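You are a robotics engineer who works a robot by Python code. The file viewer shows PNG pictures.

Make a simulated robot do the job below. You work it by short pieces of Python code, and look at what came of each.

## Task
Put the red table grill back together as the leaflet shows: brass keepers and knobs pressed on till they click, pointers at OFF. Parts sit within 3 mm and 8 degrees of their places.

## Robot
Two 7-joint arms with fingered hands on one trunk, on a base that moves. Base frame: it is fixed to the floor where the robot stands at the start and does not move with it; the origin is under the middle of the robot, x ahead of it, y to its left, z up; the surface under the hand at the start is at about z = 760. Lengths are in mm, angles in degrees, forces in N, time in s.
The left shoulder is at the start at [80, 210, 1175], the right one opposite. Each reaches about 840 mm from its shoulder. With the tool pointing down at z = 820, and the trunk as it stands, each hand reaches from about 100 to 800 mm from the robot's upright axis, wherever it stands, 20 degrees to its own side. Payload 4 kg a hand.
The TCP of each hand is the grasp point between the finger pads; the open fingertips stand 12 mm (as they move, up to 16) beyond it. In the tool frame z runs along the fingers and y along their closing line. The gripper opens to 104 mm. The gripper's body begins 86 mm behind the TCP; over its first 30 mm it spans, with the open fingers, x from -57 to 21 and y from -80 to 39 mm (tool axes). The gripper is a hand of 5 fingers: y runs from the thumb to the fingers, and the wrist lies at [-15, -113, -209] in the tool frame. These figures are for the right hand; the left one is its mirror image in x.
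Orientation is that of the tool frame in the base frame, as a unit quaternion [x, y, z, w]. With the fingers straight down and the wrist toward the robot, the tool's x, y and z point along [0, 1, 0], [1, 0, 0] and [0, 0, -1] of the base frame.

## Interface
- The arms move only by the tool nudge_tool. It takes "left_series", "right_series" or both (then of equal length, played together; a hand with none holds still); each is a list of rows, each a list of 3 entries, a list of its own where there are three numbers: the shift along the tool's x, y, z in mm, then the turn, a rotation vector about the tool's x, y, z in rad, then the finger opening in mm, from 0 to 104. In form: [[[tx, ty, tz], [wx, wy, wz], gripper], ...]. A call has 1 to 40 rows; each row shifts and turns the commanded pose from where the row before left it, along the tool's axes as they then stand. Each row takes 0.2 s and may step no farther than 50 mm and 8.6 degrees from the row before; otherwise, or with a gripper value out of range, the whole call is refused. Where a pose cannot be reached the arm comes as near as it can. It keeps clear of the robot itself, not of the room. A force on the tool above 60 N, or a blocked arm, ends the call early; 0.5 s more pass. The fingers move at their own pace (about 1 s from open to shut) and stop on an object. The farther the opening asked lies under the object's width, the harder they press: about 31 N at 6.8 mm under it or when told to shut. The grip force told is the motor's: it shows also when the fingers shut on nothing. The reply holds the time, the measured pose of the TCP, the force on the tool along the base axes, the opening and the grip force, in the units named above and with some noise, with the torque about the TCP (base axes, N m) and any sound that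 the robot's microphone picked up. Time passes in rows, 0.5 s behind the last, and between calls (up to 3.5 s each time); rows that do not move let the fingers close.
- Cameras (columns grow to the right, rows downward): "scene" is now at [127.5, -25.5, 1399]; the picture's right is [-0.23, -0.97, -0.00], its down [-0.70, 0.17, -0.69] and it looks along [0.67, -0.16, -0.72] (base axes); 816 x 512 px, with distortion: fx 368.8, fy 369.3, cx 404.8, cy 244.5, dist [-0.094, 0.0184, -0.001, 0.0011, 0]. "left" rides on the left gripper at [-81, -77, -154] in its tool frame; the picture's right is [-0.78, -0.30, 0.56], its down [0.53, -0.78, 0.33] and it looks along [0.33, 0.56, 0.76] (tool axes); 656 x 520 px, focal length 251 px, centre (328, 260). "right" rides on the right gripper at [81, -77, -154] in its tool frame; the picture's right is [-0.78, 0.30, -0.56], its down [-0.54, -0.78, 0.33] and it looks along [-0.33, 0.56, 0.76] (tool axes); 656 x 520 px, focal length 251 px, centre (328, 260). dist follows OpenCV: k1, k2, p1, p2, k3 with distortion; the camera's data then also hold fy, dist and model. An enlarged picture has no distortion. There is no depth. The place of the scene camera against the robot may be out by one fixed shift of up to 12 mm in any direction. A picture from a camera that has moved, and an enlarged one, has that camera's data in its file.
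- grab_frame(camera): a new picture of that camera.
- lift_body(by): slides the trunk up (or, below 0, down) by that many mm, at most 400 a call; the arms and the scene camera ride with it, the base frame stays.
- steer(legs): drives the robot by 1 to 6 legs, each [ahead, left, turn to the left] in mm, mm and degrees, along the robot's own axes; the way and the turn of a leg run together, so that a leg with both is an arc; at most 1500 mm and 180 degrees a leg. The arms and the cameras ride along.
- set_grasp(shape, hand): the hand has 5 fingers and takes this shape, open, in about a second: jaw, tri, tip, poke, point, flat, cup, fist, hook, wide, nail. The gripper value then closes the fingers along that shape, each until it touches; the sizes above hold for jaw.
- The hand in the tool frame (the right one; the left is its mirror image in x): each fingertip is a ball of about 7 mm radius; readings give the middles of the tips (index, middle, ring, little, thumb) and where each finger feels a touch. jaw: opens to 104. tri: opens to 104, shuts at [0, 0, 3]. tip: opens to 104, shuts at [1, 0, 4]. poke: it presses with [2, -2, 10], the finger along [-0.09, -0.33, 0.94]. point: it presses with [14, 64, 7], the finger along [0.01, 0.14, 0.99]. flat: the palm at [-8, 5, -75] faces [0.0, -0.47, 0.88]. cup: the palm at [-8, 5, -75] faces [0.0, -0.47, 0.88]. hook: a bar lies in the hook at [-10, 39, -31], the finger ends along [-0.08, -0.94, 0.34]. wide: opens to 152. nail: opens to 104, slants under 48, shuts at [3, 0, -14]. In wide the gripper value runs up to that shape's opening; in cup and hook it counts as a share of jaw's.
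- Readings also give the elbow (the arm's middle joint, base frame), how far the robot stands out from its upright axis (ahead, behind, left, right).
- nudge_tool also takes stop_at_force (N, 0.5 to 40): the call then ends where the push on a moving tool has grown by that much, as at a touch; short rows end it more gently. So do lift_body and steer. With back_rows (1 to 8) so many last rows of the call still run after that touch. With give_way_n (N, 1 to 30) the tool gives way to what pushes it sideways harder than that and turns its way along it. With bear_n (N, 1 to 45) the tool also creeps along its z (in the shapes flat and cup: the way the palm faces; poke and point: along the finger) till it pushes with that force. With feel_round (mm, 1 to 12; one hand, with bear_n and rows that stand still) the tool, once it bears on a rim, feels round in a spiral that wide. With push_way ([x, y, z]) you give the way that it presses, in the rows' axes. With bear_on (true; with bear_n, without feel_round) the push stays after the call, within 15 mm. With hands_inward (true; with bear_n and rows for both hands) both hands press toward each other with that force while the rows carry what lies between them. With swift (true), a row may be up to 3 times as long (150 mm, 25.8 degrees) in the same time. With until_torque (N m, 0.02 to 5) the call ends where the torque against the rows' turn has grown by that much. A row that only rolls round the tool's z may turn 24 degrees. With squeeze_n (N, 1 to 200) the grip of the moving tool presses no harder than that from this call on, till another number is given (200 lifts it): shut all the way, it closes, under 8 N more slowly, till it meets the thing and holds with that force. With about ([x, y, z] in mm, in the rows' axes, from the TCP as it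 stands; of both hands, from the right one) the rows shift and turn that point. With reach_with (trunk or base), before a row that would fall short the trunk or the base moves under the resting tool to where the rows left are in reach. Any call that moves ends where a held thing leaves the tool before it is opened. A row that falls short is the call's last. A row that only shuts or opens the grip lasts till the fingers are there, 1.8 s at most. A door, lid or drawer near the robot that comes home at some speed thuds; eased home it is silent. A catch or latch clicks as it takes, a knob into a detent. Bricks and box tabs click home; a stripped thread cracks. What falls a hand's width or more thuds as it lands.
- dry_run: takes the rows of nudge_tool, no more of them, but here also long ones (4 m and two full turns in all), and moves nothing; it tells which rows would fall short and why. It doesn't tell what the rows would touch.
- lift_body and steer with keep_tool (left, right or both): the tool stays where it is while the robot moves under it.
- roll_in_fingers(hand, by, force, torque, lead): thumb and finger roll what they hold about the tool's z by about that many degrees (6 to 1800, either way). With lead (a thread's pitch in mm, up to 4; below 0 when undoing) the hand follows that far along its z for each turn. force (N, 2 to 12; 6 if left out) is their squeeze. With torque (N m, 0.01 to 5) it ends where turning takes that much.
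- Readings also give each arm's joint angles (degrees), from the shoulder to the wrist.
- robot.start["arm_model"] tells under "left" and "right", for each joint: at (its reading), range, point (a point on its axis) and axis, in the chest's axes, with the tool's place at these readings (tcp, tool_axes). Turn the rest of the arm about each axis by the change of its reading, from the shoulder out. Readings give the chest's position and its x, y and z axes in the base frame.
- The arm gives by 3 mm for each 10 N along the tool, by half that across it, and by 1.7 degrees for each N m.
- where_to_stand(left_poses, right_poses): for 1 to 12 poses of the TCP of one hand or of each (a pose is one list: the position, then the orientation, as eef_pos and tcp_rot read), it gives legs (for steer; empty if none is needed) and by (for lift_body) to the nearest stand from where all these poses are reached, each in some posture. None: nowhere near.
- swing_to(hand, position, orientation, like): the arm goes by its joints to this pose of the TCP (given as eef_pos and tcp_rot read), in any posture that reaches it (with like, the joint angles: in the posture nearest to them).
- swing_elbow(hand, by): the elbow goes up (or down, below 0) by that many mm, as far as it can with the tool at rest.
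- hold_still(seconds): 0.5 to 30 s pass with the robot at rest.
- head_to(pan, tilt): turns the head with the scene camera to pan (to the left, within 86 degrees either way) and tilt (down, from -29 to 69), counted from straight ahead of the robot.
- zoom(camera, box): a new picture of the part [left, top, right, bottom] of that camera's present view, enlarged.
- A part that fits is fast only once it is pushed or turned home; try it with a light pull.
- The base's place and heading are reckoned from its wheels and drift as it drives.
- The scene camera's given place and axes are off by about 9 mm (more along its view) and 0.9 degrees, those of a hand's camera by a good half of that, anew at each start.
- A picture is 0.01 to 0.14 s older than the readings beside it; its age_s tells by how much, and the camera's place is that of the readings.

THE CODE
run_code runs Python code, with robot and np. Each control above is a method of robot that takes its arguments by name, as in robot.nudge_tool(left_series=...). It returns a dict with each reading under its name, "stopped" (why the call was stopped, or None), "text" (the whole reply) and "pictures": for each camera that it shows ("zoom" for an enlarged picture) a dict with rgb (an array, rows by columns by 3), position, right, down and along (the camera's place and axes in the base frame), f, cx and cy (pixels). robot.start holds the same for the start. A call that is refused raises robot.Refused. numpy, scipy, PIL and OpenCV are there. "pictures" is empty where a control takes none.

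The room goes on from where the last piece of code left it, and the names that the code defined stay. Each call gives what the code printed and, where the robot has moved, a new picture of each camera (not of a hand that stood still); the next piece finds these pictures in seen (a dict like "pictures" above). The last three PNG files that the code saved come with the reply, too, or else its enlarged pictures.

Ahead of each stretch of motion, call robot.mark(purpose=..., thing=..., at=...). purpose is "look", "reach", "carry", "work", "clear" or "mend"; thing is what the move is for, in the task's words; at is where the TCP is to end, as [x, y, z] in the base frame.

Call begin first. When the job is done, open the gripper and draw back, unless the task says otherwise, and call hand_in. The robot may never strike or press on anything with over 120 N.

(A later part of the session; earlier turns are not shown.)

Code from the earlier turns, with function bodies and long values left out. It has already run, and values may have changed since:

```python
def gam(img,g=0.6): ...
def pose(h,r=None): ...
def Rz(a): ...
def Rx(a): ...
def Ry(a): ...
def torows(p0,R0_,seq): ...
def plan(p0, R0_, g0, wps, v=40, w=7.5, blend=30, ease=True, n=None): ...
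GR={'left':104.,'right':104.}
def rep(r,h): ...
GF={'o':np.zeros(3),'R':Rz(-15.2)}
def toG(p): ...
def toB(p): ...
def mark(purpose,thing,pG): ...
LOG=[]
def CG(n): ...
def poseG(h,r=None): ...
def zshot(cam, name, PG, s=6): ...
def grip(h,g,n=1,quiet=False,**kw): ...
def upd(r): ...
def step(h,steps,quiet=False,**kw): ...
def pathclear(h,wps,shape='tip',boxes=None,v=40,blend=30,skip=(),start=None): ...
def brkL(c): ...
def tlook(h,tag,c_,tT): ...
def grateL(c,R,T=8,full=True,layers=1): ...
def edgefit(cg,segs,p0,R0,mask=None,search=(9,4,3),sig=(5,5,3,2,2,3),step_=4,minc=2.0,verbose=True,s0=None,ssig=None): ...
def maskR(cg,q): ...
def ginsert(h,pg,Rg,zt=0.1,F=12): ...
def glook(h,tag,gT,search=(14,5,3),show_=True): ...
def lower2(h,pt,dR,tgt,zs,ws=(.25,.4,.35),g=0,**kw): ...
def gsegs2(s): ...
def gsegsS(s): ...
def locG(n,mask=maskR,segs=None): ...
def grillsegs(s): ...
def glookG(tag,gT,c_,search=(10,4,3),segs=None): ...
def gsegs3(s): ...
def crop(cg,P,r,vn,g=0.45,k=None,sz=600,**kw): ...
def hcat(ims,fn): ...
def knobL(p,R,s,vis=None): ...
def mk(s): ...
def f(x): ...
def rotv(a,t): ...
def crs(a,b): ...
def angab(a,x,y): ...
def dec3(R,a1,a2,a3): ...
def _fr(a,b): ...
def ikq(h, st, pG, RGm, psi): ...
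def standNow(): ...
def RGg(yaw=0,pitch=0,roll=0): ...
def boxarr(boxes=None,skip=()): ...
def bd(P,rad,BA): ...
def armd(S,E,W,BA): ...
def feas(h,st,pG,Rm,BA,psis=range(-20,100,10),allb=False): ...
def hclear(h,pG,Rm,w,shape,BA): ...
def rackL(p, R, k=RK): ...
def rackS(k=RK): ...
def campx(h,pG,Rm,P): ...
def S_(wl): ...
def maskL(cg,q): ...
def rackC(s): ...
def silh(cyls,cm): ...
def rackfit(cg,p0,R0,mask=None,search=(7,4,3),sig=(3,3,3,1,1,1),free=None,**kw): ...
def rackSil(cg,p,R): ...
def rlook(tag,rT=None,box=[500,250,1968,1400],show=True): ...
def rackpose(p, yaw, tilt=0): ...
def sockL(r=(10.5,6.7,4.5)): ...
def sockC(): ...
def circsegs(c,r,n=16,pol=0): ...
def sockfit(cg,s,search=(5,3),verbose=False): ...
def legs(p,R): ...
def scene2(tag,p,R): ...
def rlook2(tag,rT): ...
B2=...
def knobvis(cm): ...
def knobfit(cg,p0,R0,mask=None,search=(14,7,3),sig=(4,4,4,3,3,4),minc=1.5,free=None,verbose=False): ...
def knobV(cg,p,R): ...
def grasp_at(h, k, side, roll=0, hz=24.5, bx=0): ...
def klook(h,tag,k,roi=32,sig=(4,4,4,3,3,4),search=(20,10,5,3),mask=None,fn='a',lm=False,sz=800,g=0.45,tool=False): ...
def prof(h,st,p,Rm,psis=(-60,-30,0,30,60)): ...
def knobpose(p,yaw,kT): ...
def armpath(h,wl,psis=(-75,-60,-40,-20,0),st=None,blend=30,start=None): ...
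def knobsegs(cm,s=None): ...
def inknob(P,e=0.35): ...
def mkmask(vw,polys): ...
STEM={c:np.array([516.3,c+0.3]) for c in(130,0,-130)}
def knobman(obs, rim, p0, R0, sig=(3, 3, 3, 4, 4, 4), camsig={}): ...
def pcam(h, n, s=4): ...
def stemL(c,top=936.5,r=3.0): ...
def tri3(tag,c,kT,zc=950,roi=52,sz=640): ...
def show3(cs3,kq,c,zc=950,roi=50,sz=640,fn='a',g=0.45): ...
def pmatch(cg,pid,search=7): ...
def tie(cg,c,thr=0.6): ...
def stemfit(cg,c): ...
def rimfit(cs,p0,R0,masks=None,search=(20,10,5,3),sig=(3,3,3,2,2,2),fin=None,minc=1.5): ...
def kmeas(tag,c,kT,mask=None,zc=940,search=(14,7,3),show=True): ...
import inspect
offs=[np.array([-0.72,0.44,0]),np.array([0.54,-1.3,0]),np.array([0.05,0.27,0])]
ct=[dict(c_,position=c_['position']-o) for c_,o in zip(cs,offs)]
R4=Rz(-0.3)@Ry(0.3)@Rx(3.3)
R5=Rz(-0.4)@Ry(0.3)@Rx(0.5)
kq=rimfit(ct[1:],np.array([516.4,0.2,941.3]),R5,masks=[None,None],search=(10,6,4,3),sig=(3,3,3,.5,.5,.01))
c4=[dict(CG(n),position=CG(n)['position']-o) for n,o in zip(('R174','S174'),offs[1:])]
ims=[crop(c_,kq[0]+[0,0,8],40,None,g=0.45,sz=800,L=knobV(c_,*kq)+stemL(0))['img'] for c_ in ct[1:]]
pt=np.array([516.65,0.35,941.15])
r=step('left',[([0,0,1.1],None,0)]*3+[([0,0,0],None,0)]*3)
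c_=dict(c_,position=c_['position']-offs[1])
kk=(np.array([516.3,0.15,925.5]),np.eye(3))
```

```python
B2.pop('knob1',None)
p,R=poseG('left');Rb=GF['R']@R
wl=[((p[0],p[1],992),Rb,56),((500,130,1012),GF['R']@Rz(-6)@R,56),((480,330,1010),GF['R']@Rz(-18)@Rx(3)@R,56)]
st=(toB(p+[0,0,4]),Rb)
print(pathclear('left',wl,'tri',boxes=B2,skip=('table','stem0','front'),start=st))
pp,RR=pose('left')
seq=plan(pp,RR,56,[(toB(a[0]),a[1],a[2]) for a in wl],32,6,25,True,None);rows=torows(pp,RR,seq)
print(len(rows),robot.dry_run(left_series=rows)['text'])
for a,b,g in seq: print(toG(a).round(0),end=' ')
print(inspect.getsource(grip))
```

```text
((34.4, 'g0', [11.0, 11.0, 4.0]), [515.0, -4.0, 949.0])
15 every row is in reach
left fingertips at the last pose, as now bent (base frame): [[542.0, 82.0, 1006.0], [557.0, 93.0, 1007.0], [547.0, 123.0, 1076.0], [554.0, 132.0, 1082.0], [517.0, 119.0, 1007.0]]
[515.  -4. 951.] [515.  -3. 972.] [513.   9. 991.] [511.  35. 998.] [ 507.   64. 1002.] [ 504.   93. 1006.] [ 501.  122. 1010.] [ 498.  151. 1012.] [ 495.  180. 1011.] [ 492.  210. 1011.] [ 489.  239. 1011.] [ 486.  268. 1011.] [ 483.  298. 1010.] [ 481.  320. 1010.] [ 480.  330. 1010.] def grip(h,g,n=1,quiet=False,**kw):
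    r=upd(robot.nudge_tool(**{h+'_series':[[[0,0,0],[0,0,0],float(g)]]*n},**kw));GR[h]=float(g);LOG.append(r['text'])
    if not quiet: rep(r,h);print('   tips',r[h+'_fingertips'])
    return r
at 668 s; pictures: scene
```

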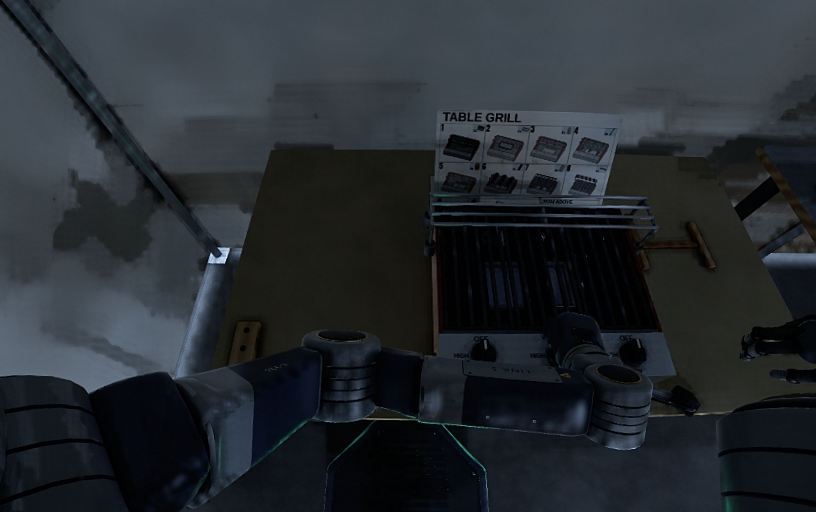

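```python
mark('clear','knob',(480,330,1010))
rows2=[[[0,0,0],[0,0,0],56.]]+rows
r=upd(robot.nudge_tool(left_series=rows2));GR['left']=56.;LOG.append(r['text']);rep(r,'left');print(r.get('heard'))
ims=[]
for c in(130,0,-130):
    n='S177_%d'%c
    zshot('scene',n,np.array([[516+a,c+b,z] for a in(-48,48) for b in(-48,48) for z in(925,960)]),6)
    cg=tie(CG(n),c);k0=(np.array([*STEM[c],925.5]),np.eye(3))
    kf=knobfit(cg,*k0,sig=(1,1,.5,.5,.5,5),search=(8,4,3),verbose=True)
    ims.append(crop(cg,[520,c,936],50,None,g=0.45,sz=640,L=knobV(cg,*k0))['img'])
hcat(ims,'a')
```

```text
left t 674.0 stop: None | tcp [ 480.02  330.44 1009.6 ] F [0.2, -1.6, -0.3] T [0.0, 0.0, 0.01] w 56.2 gf 0.1 elbow [ 124.46  516.17 1119.9 ] q [-12.4, -37.8, -20.3, 141.6, -10.5, -67.6, -5.9]
   extra {"left joints allow a turn about the tool's z of": [70.0, -70.0]}
None
   scene [('pn0', 0.5, [0.13, 0.17]), ('pn3', 0.91, [0.04, 0.14])]
knob [515.5  130.89 928.01] [-0.01 -0.17  0.06] []
   scene [('pn1', 0.58, [0.11, 0.19]), ('pn4', 0.88, [0.12, 0.14]), ('pn6', 0.71, [-0.06, 0.01])]
knob [515.74   1.41 927.32] [-2.66  0.07  0.77] []
   scene [('pn2', 0.64, [0.04, 0.22]), ('pn5', 0.88, [0.02, 0.21]), ('pn7', 0.69, [-0.24, 0.06])]
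knob [ 516.11 -129.12  925.76] [0.54 0.2  0.84] []
at 674 s; pictures: scene, left, a.png
```

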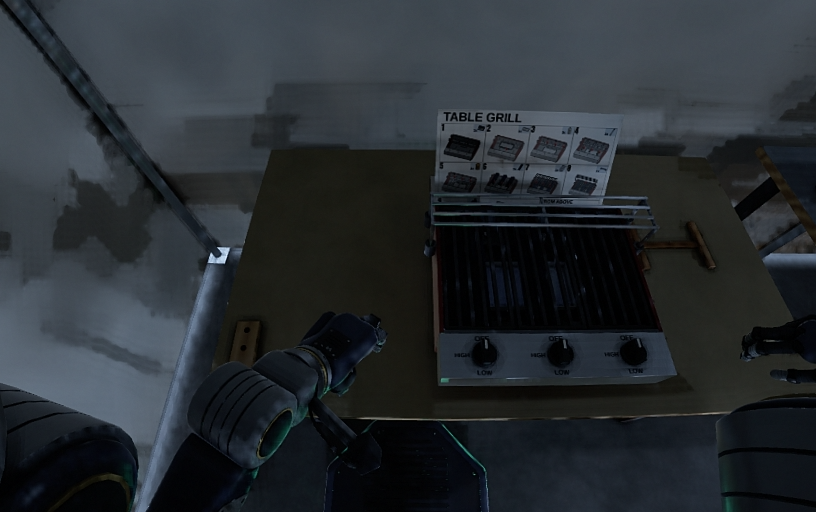

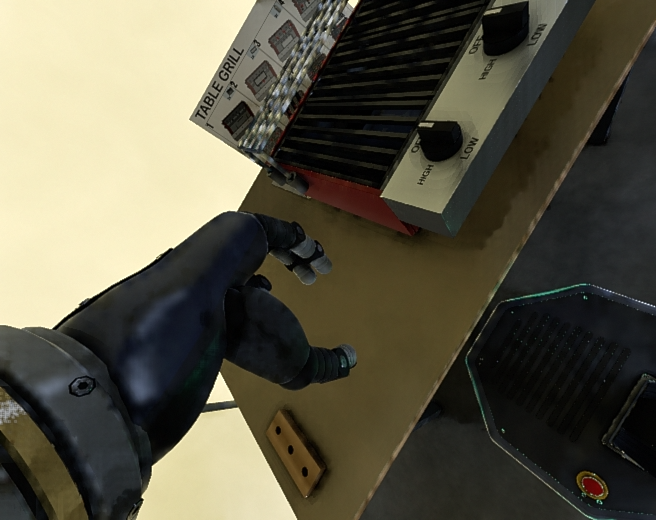

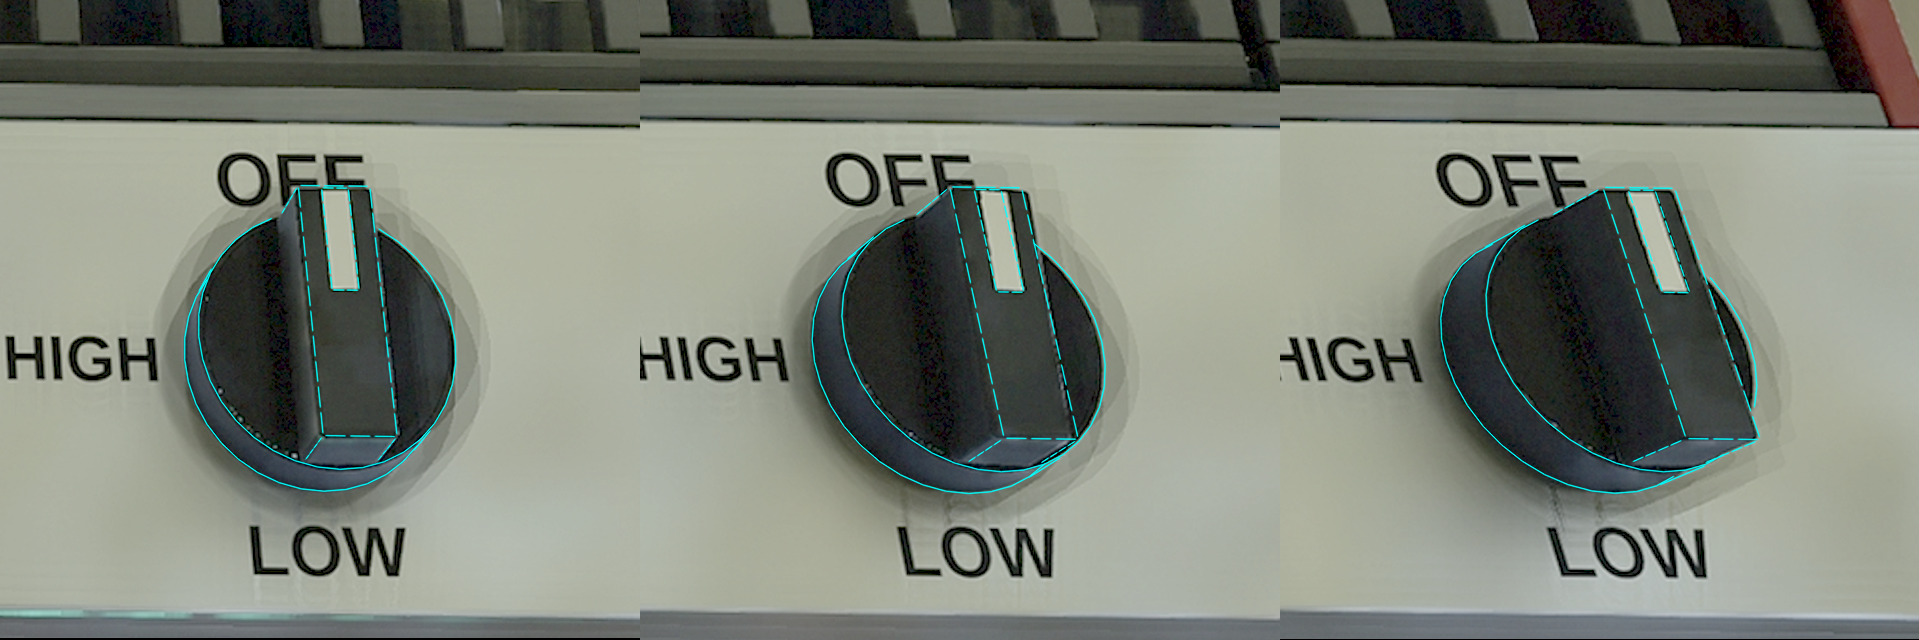

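```python
ims=[]
for h,c in(('left',130),('left',0),('right',0),('right',-130)):
    n='%s178_%d'%(h[0].upper(),c)
    try:
        zshot(h,n,np.array([[516+a,c+b,z] for a in(-48,48) for b in(-48,48) for z in(925,960)]),6)
        cg=tie(CG(n),c);k0=(np.array([*STEM[c],925.5]),np.eye(3))
        kf=knobfit(cg,*k0,sig=(1,1,2,.5,.5,5),search=(8,4,3),verbose=True)
        ims.append(crop(cg,[518,c,936],45,None,g=0.45,sz=480,L=knobV(cg,*k0))['img'])
    except Exception as e: print(h,c,e)
hcat(ims,'a')
from PIL import Image
z=robot.zoom(camera='scene',box=[400,100,730,400])['pictures']['zoom']
Image.fromarray(gam(z['rgb'],0.45).astype(np.uint8)).resize((1400,int(1400*z['rgb'].shape[0]/z['rgb'].shape[1])),Image.LANCZOS).save('b.png')
z=robot.zoom(camera='scene',box=[425,100,665,235])['pictures']['zoom']
Image.fromarray(gam(z['rgb'],0.5).astype(np.uint8)).resize((1600,int(1600*z['rgb'].shape[0]/z['rgb'].shape[1])),Image.LANCZOS).save('c.png')
```

```text
left [('pn0', 0.5, [0.1, 0.64]), ('pn3', 0.9, [0.13, 0.57])]
knob [516.26 130.3  924.85] [0.45 0.62 1.4 ] []
   left [('pn1', 0.6, [-0.06, 0.71]), ('pn4', 0.84, [0.0, 0.73]), ('pn6', 0.63, [-0.4, 0.62])]
knob [516.37   0.5  924.97] [-3.08  0.44  1.88] []
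   right [('pn1', 0.58, [-0.58, -1.79]), ('pn4', 0.16, [0.47, 5.04]), ('pn6', 0.42, [-0.04, -1.67])]
knob [517.43   1.3  923.61] [-3.42 -0.25 -0.87] []
   right [('pn2', 0.47, [-0.46, -0.47]), ('pn5', 0.38, [-0.41, -0.49]), ('pn7', 0.64, [-0.5, -0.32])]
knob [ 517.82 -128.21  923.46] [ 1.62  1.25 -1.54] []
at 674 s; pictures: a.png, b.png, c.png
```

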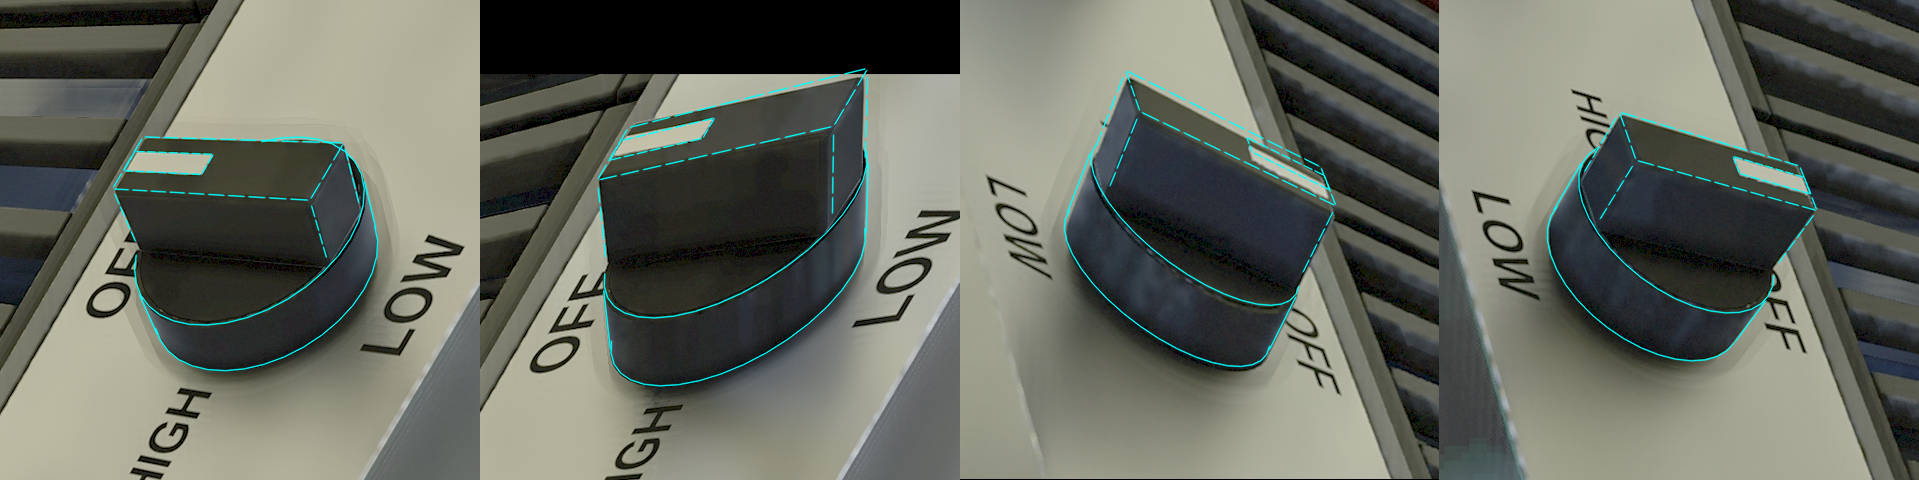

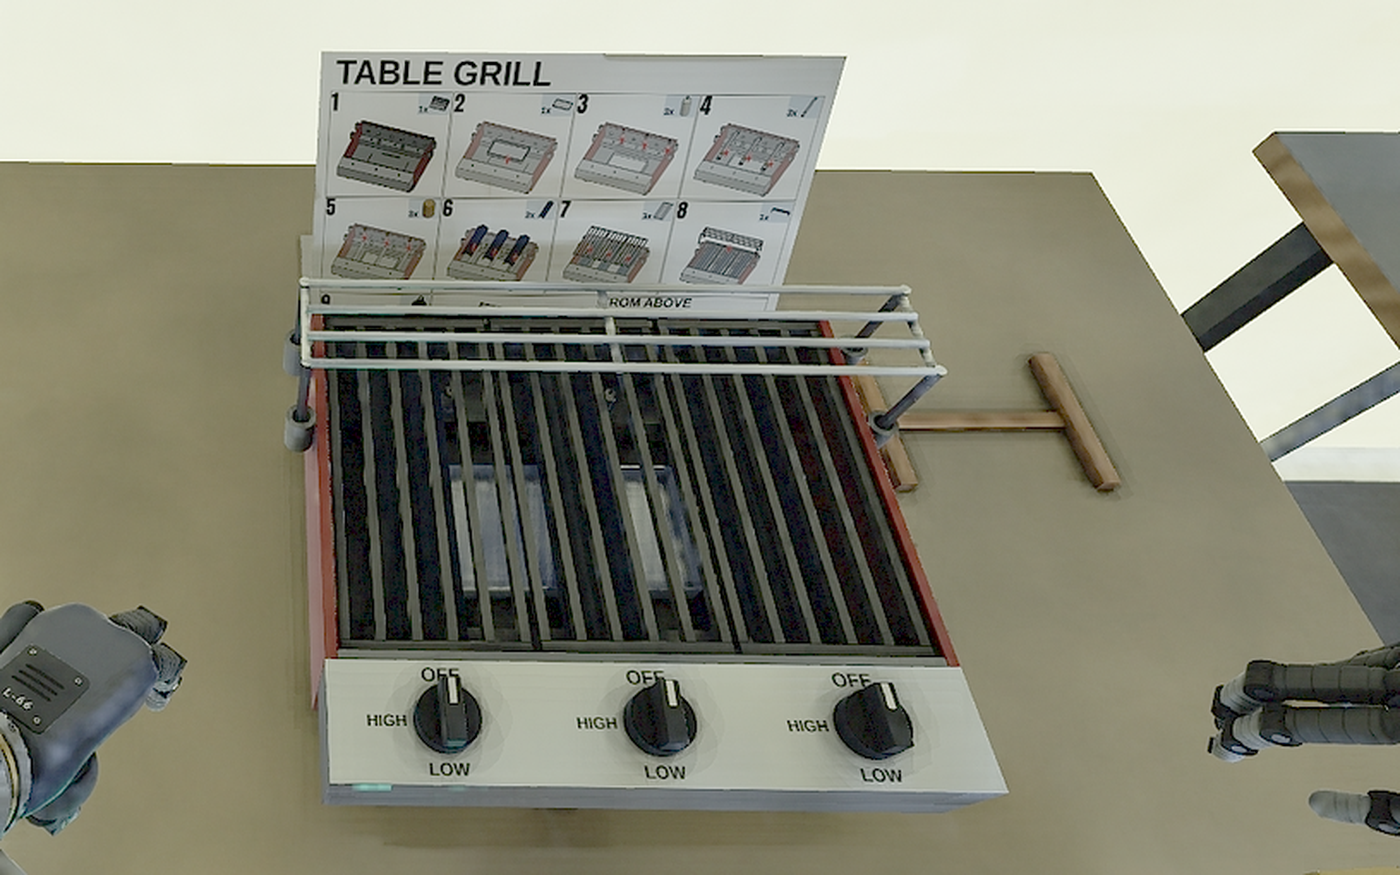

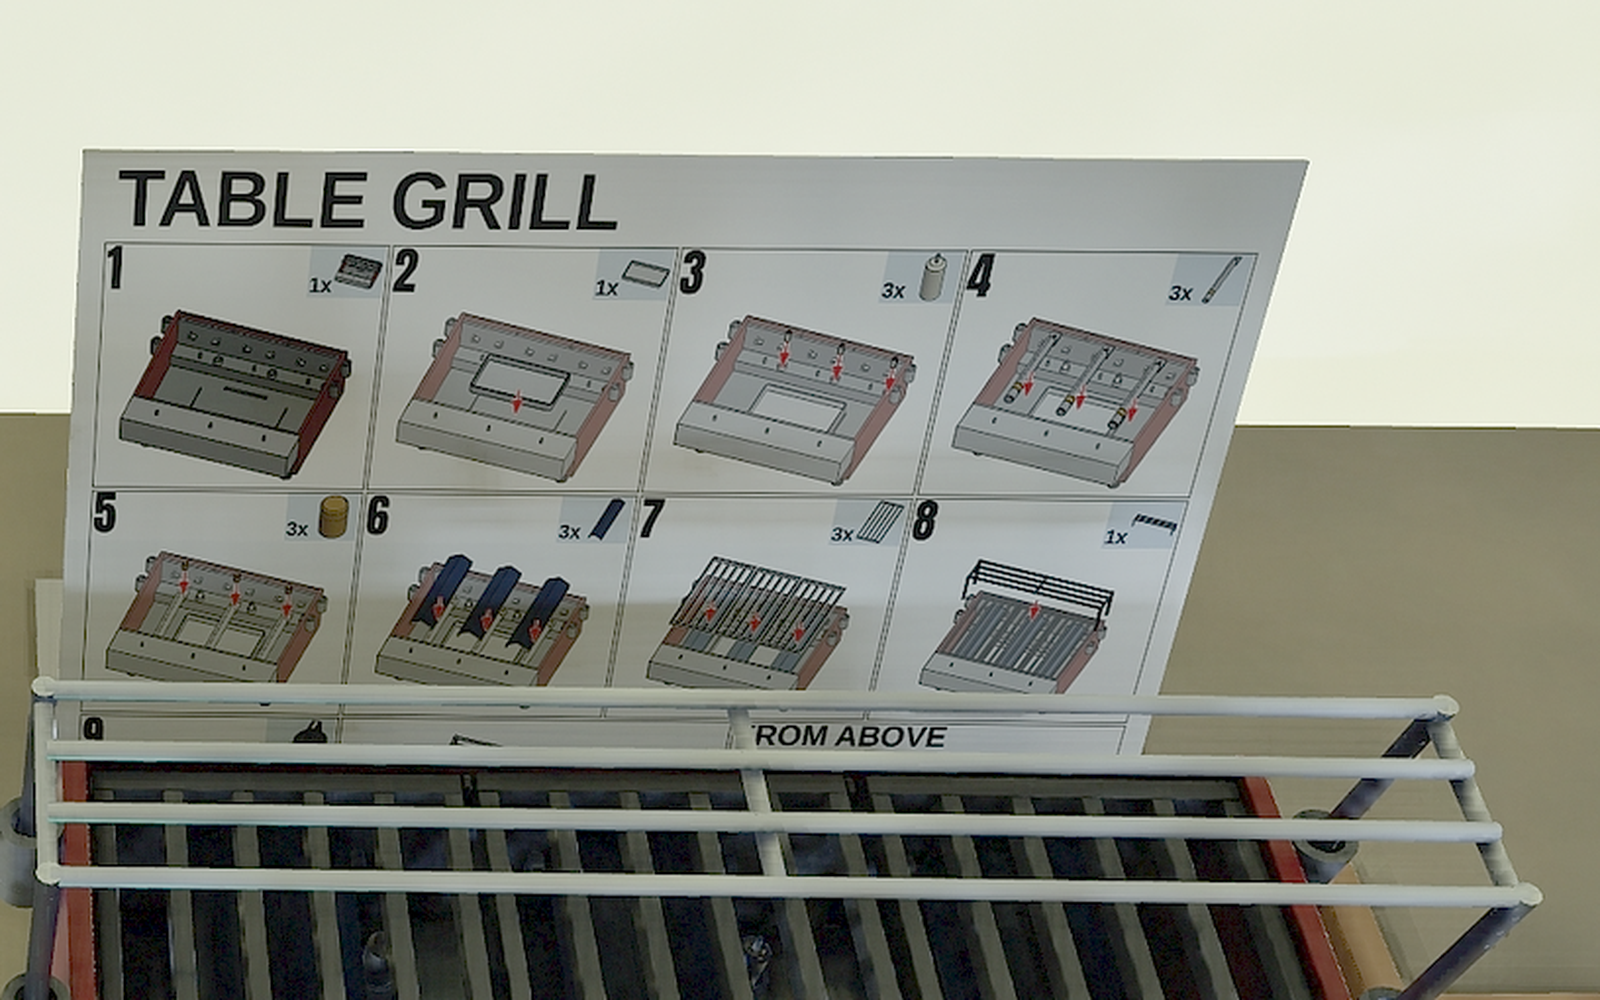

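Request:
hand_in()

```text
Handed in.
```

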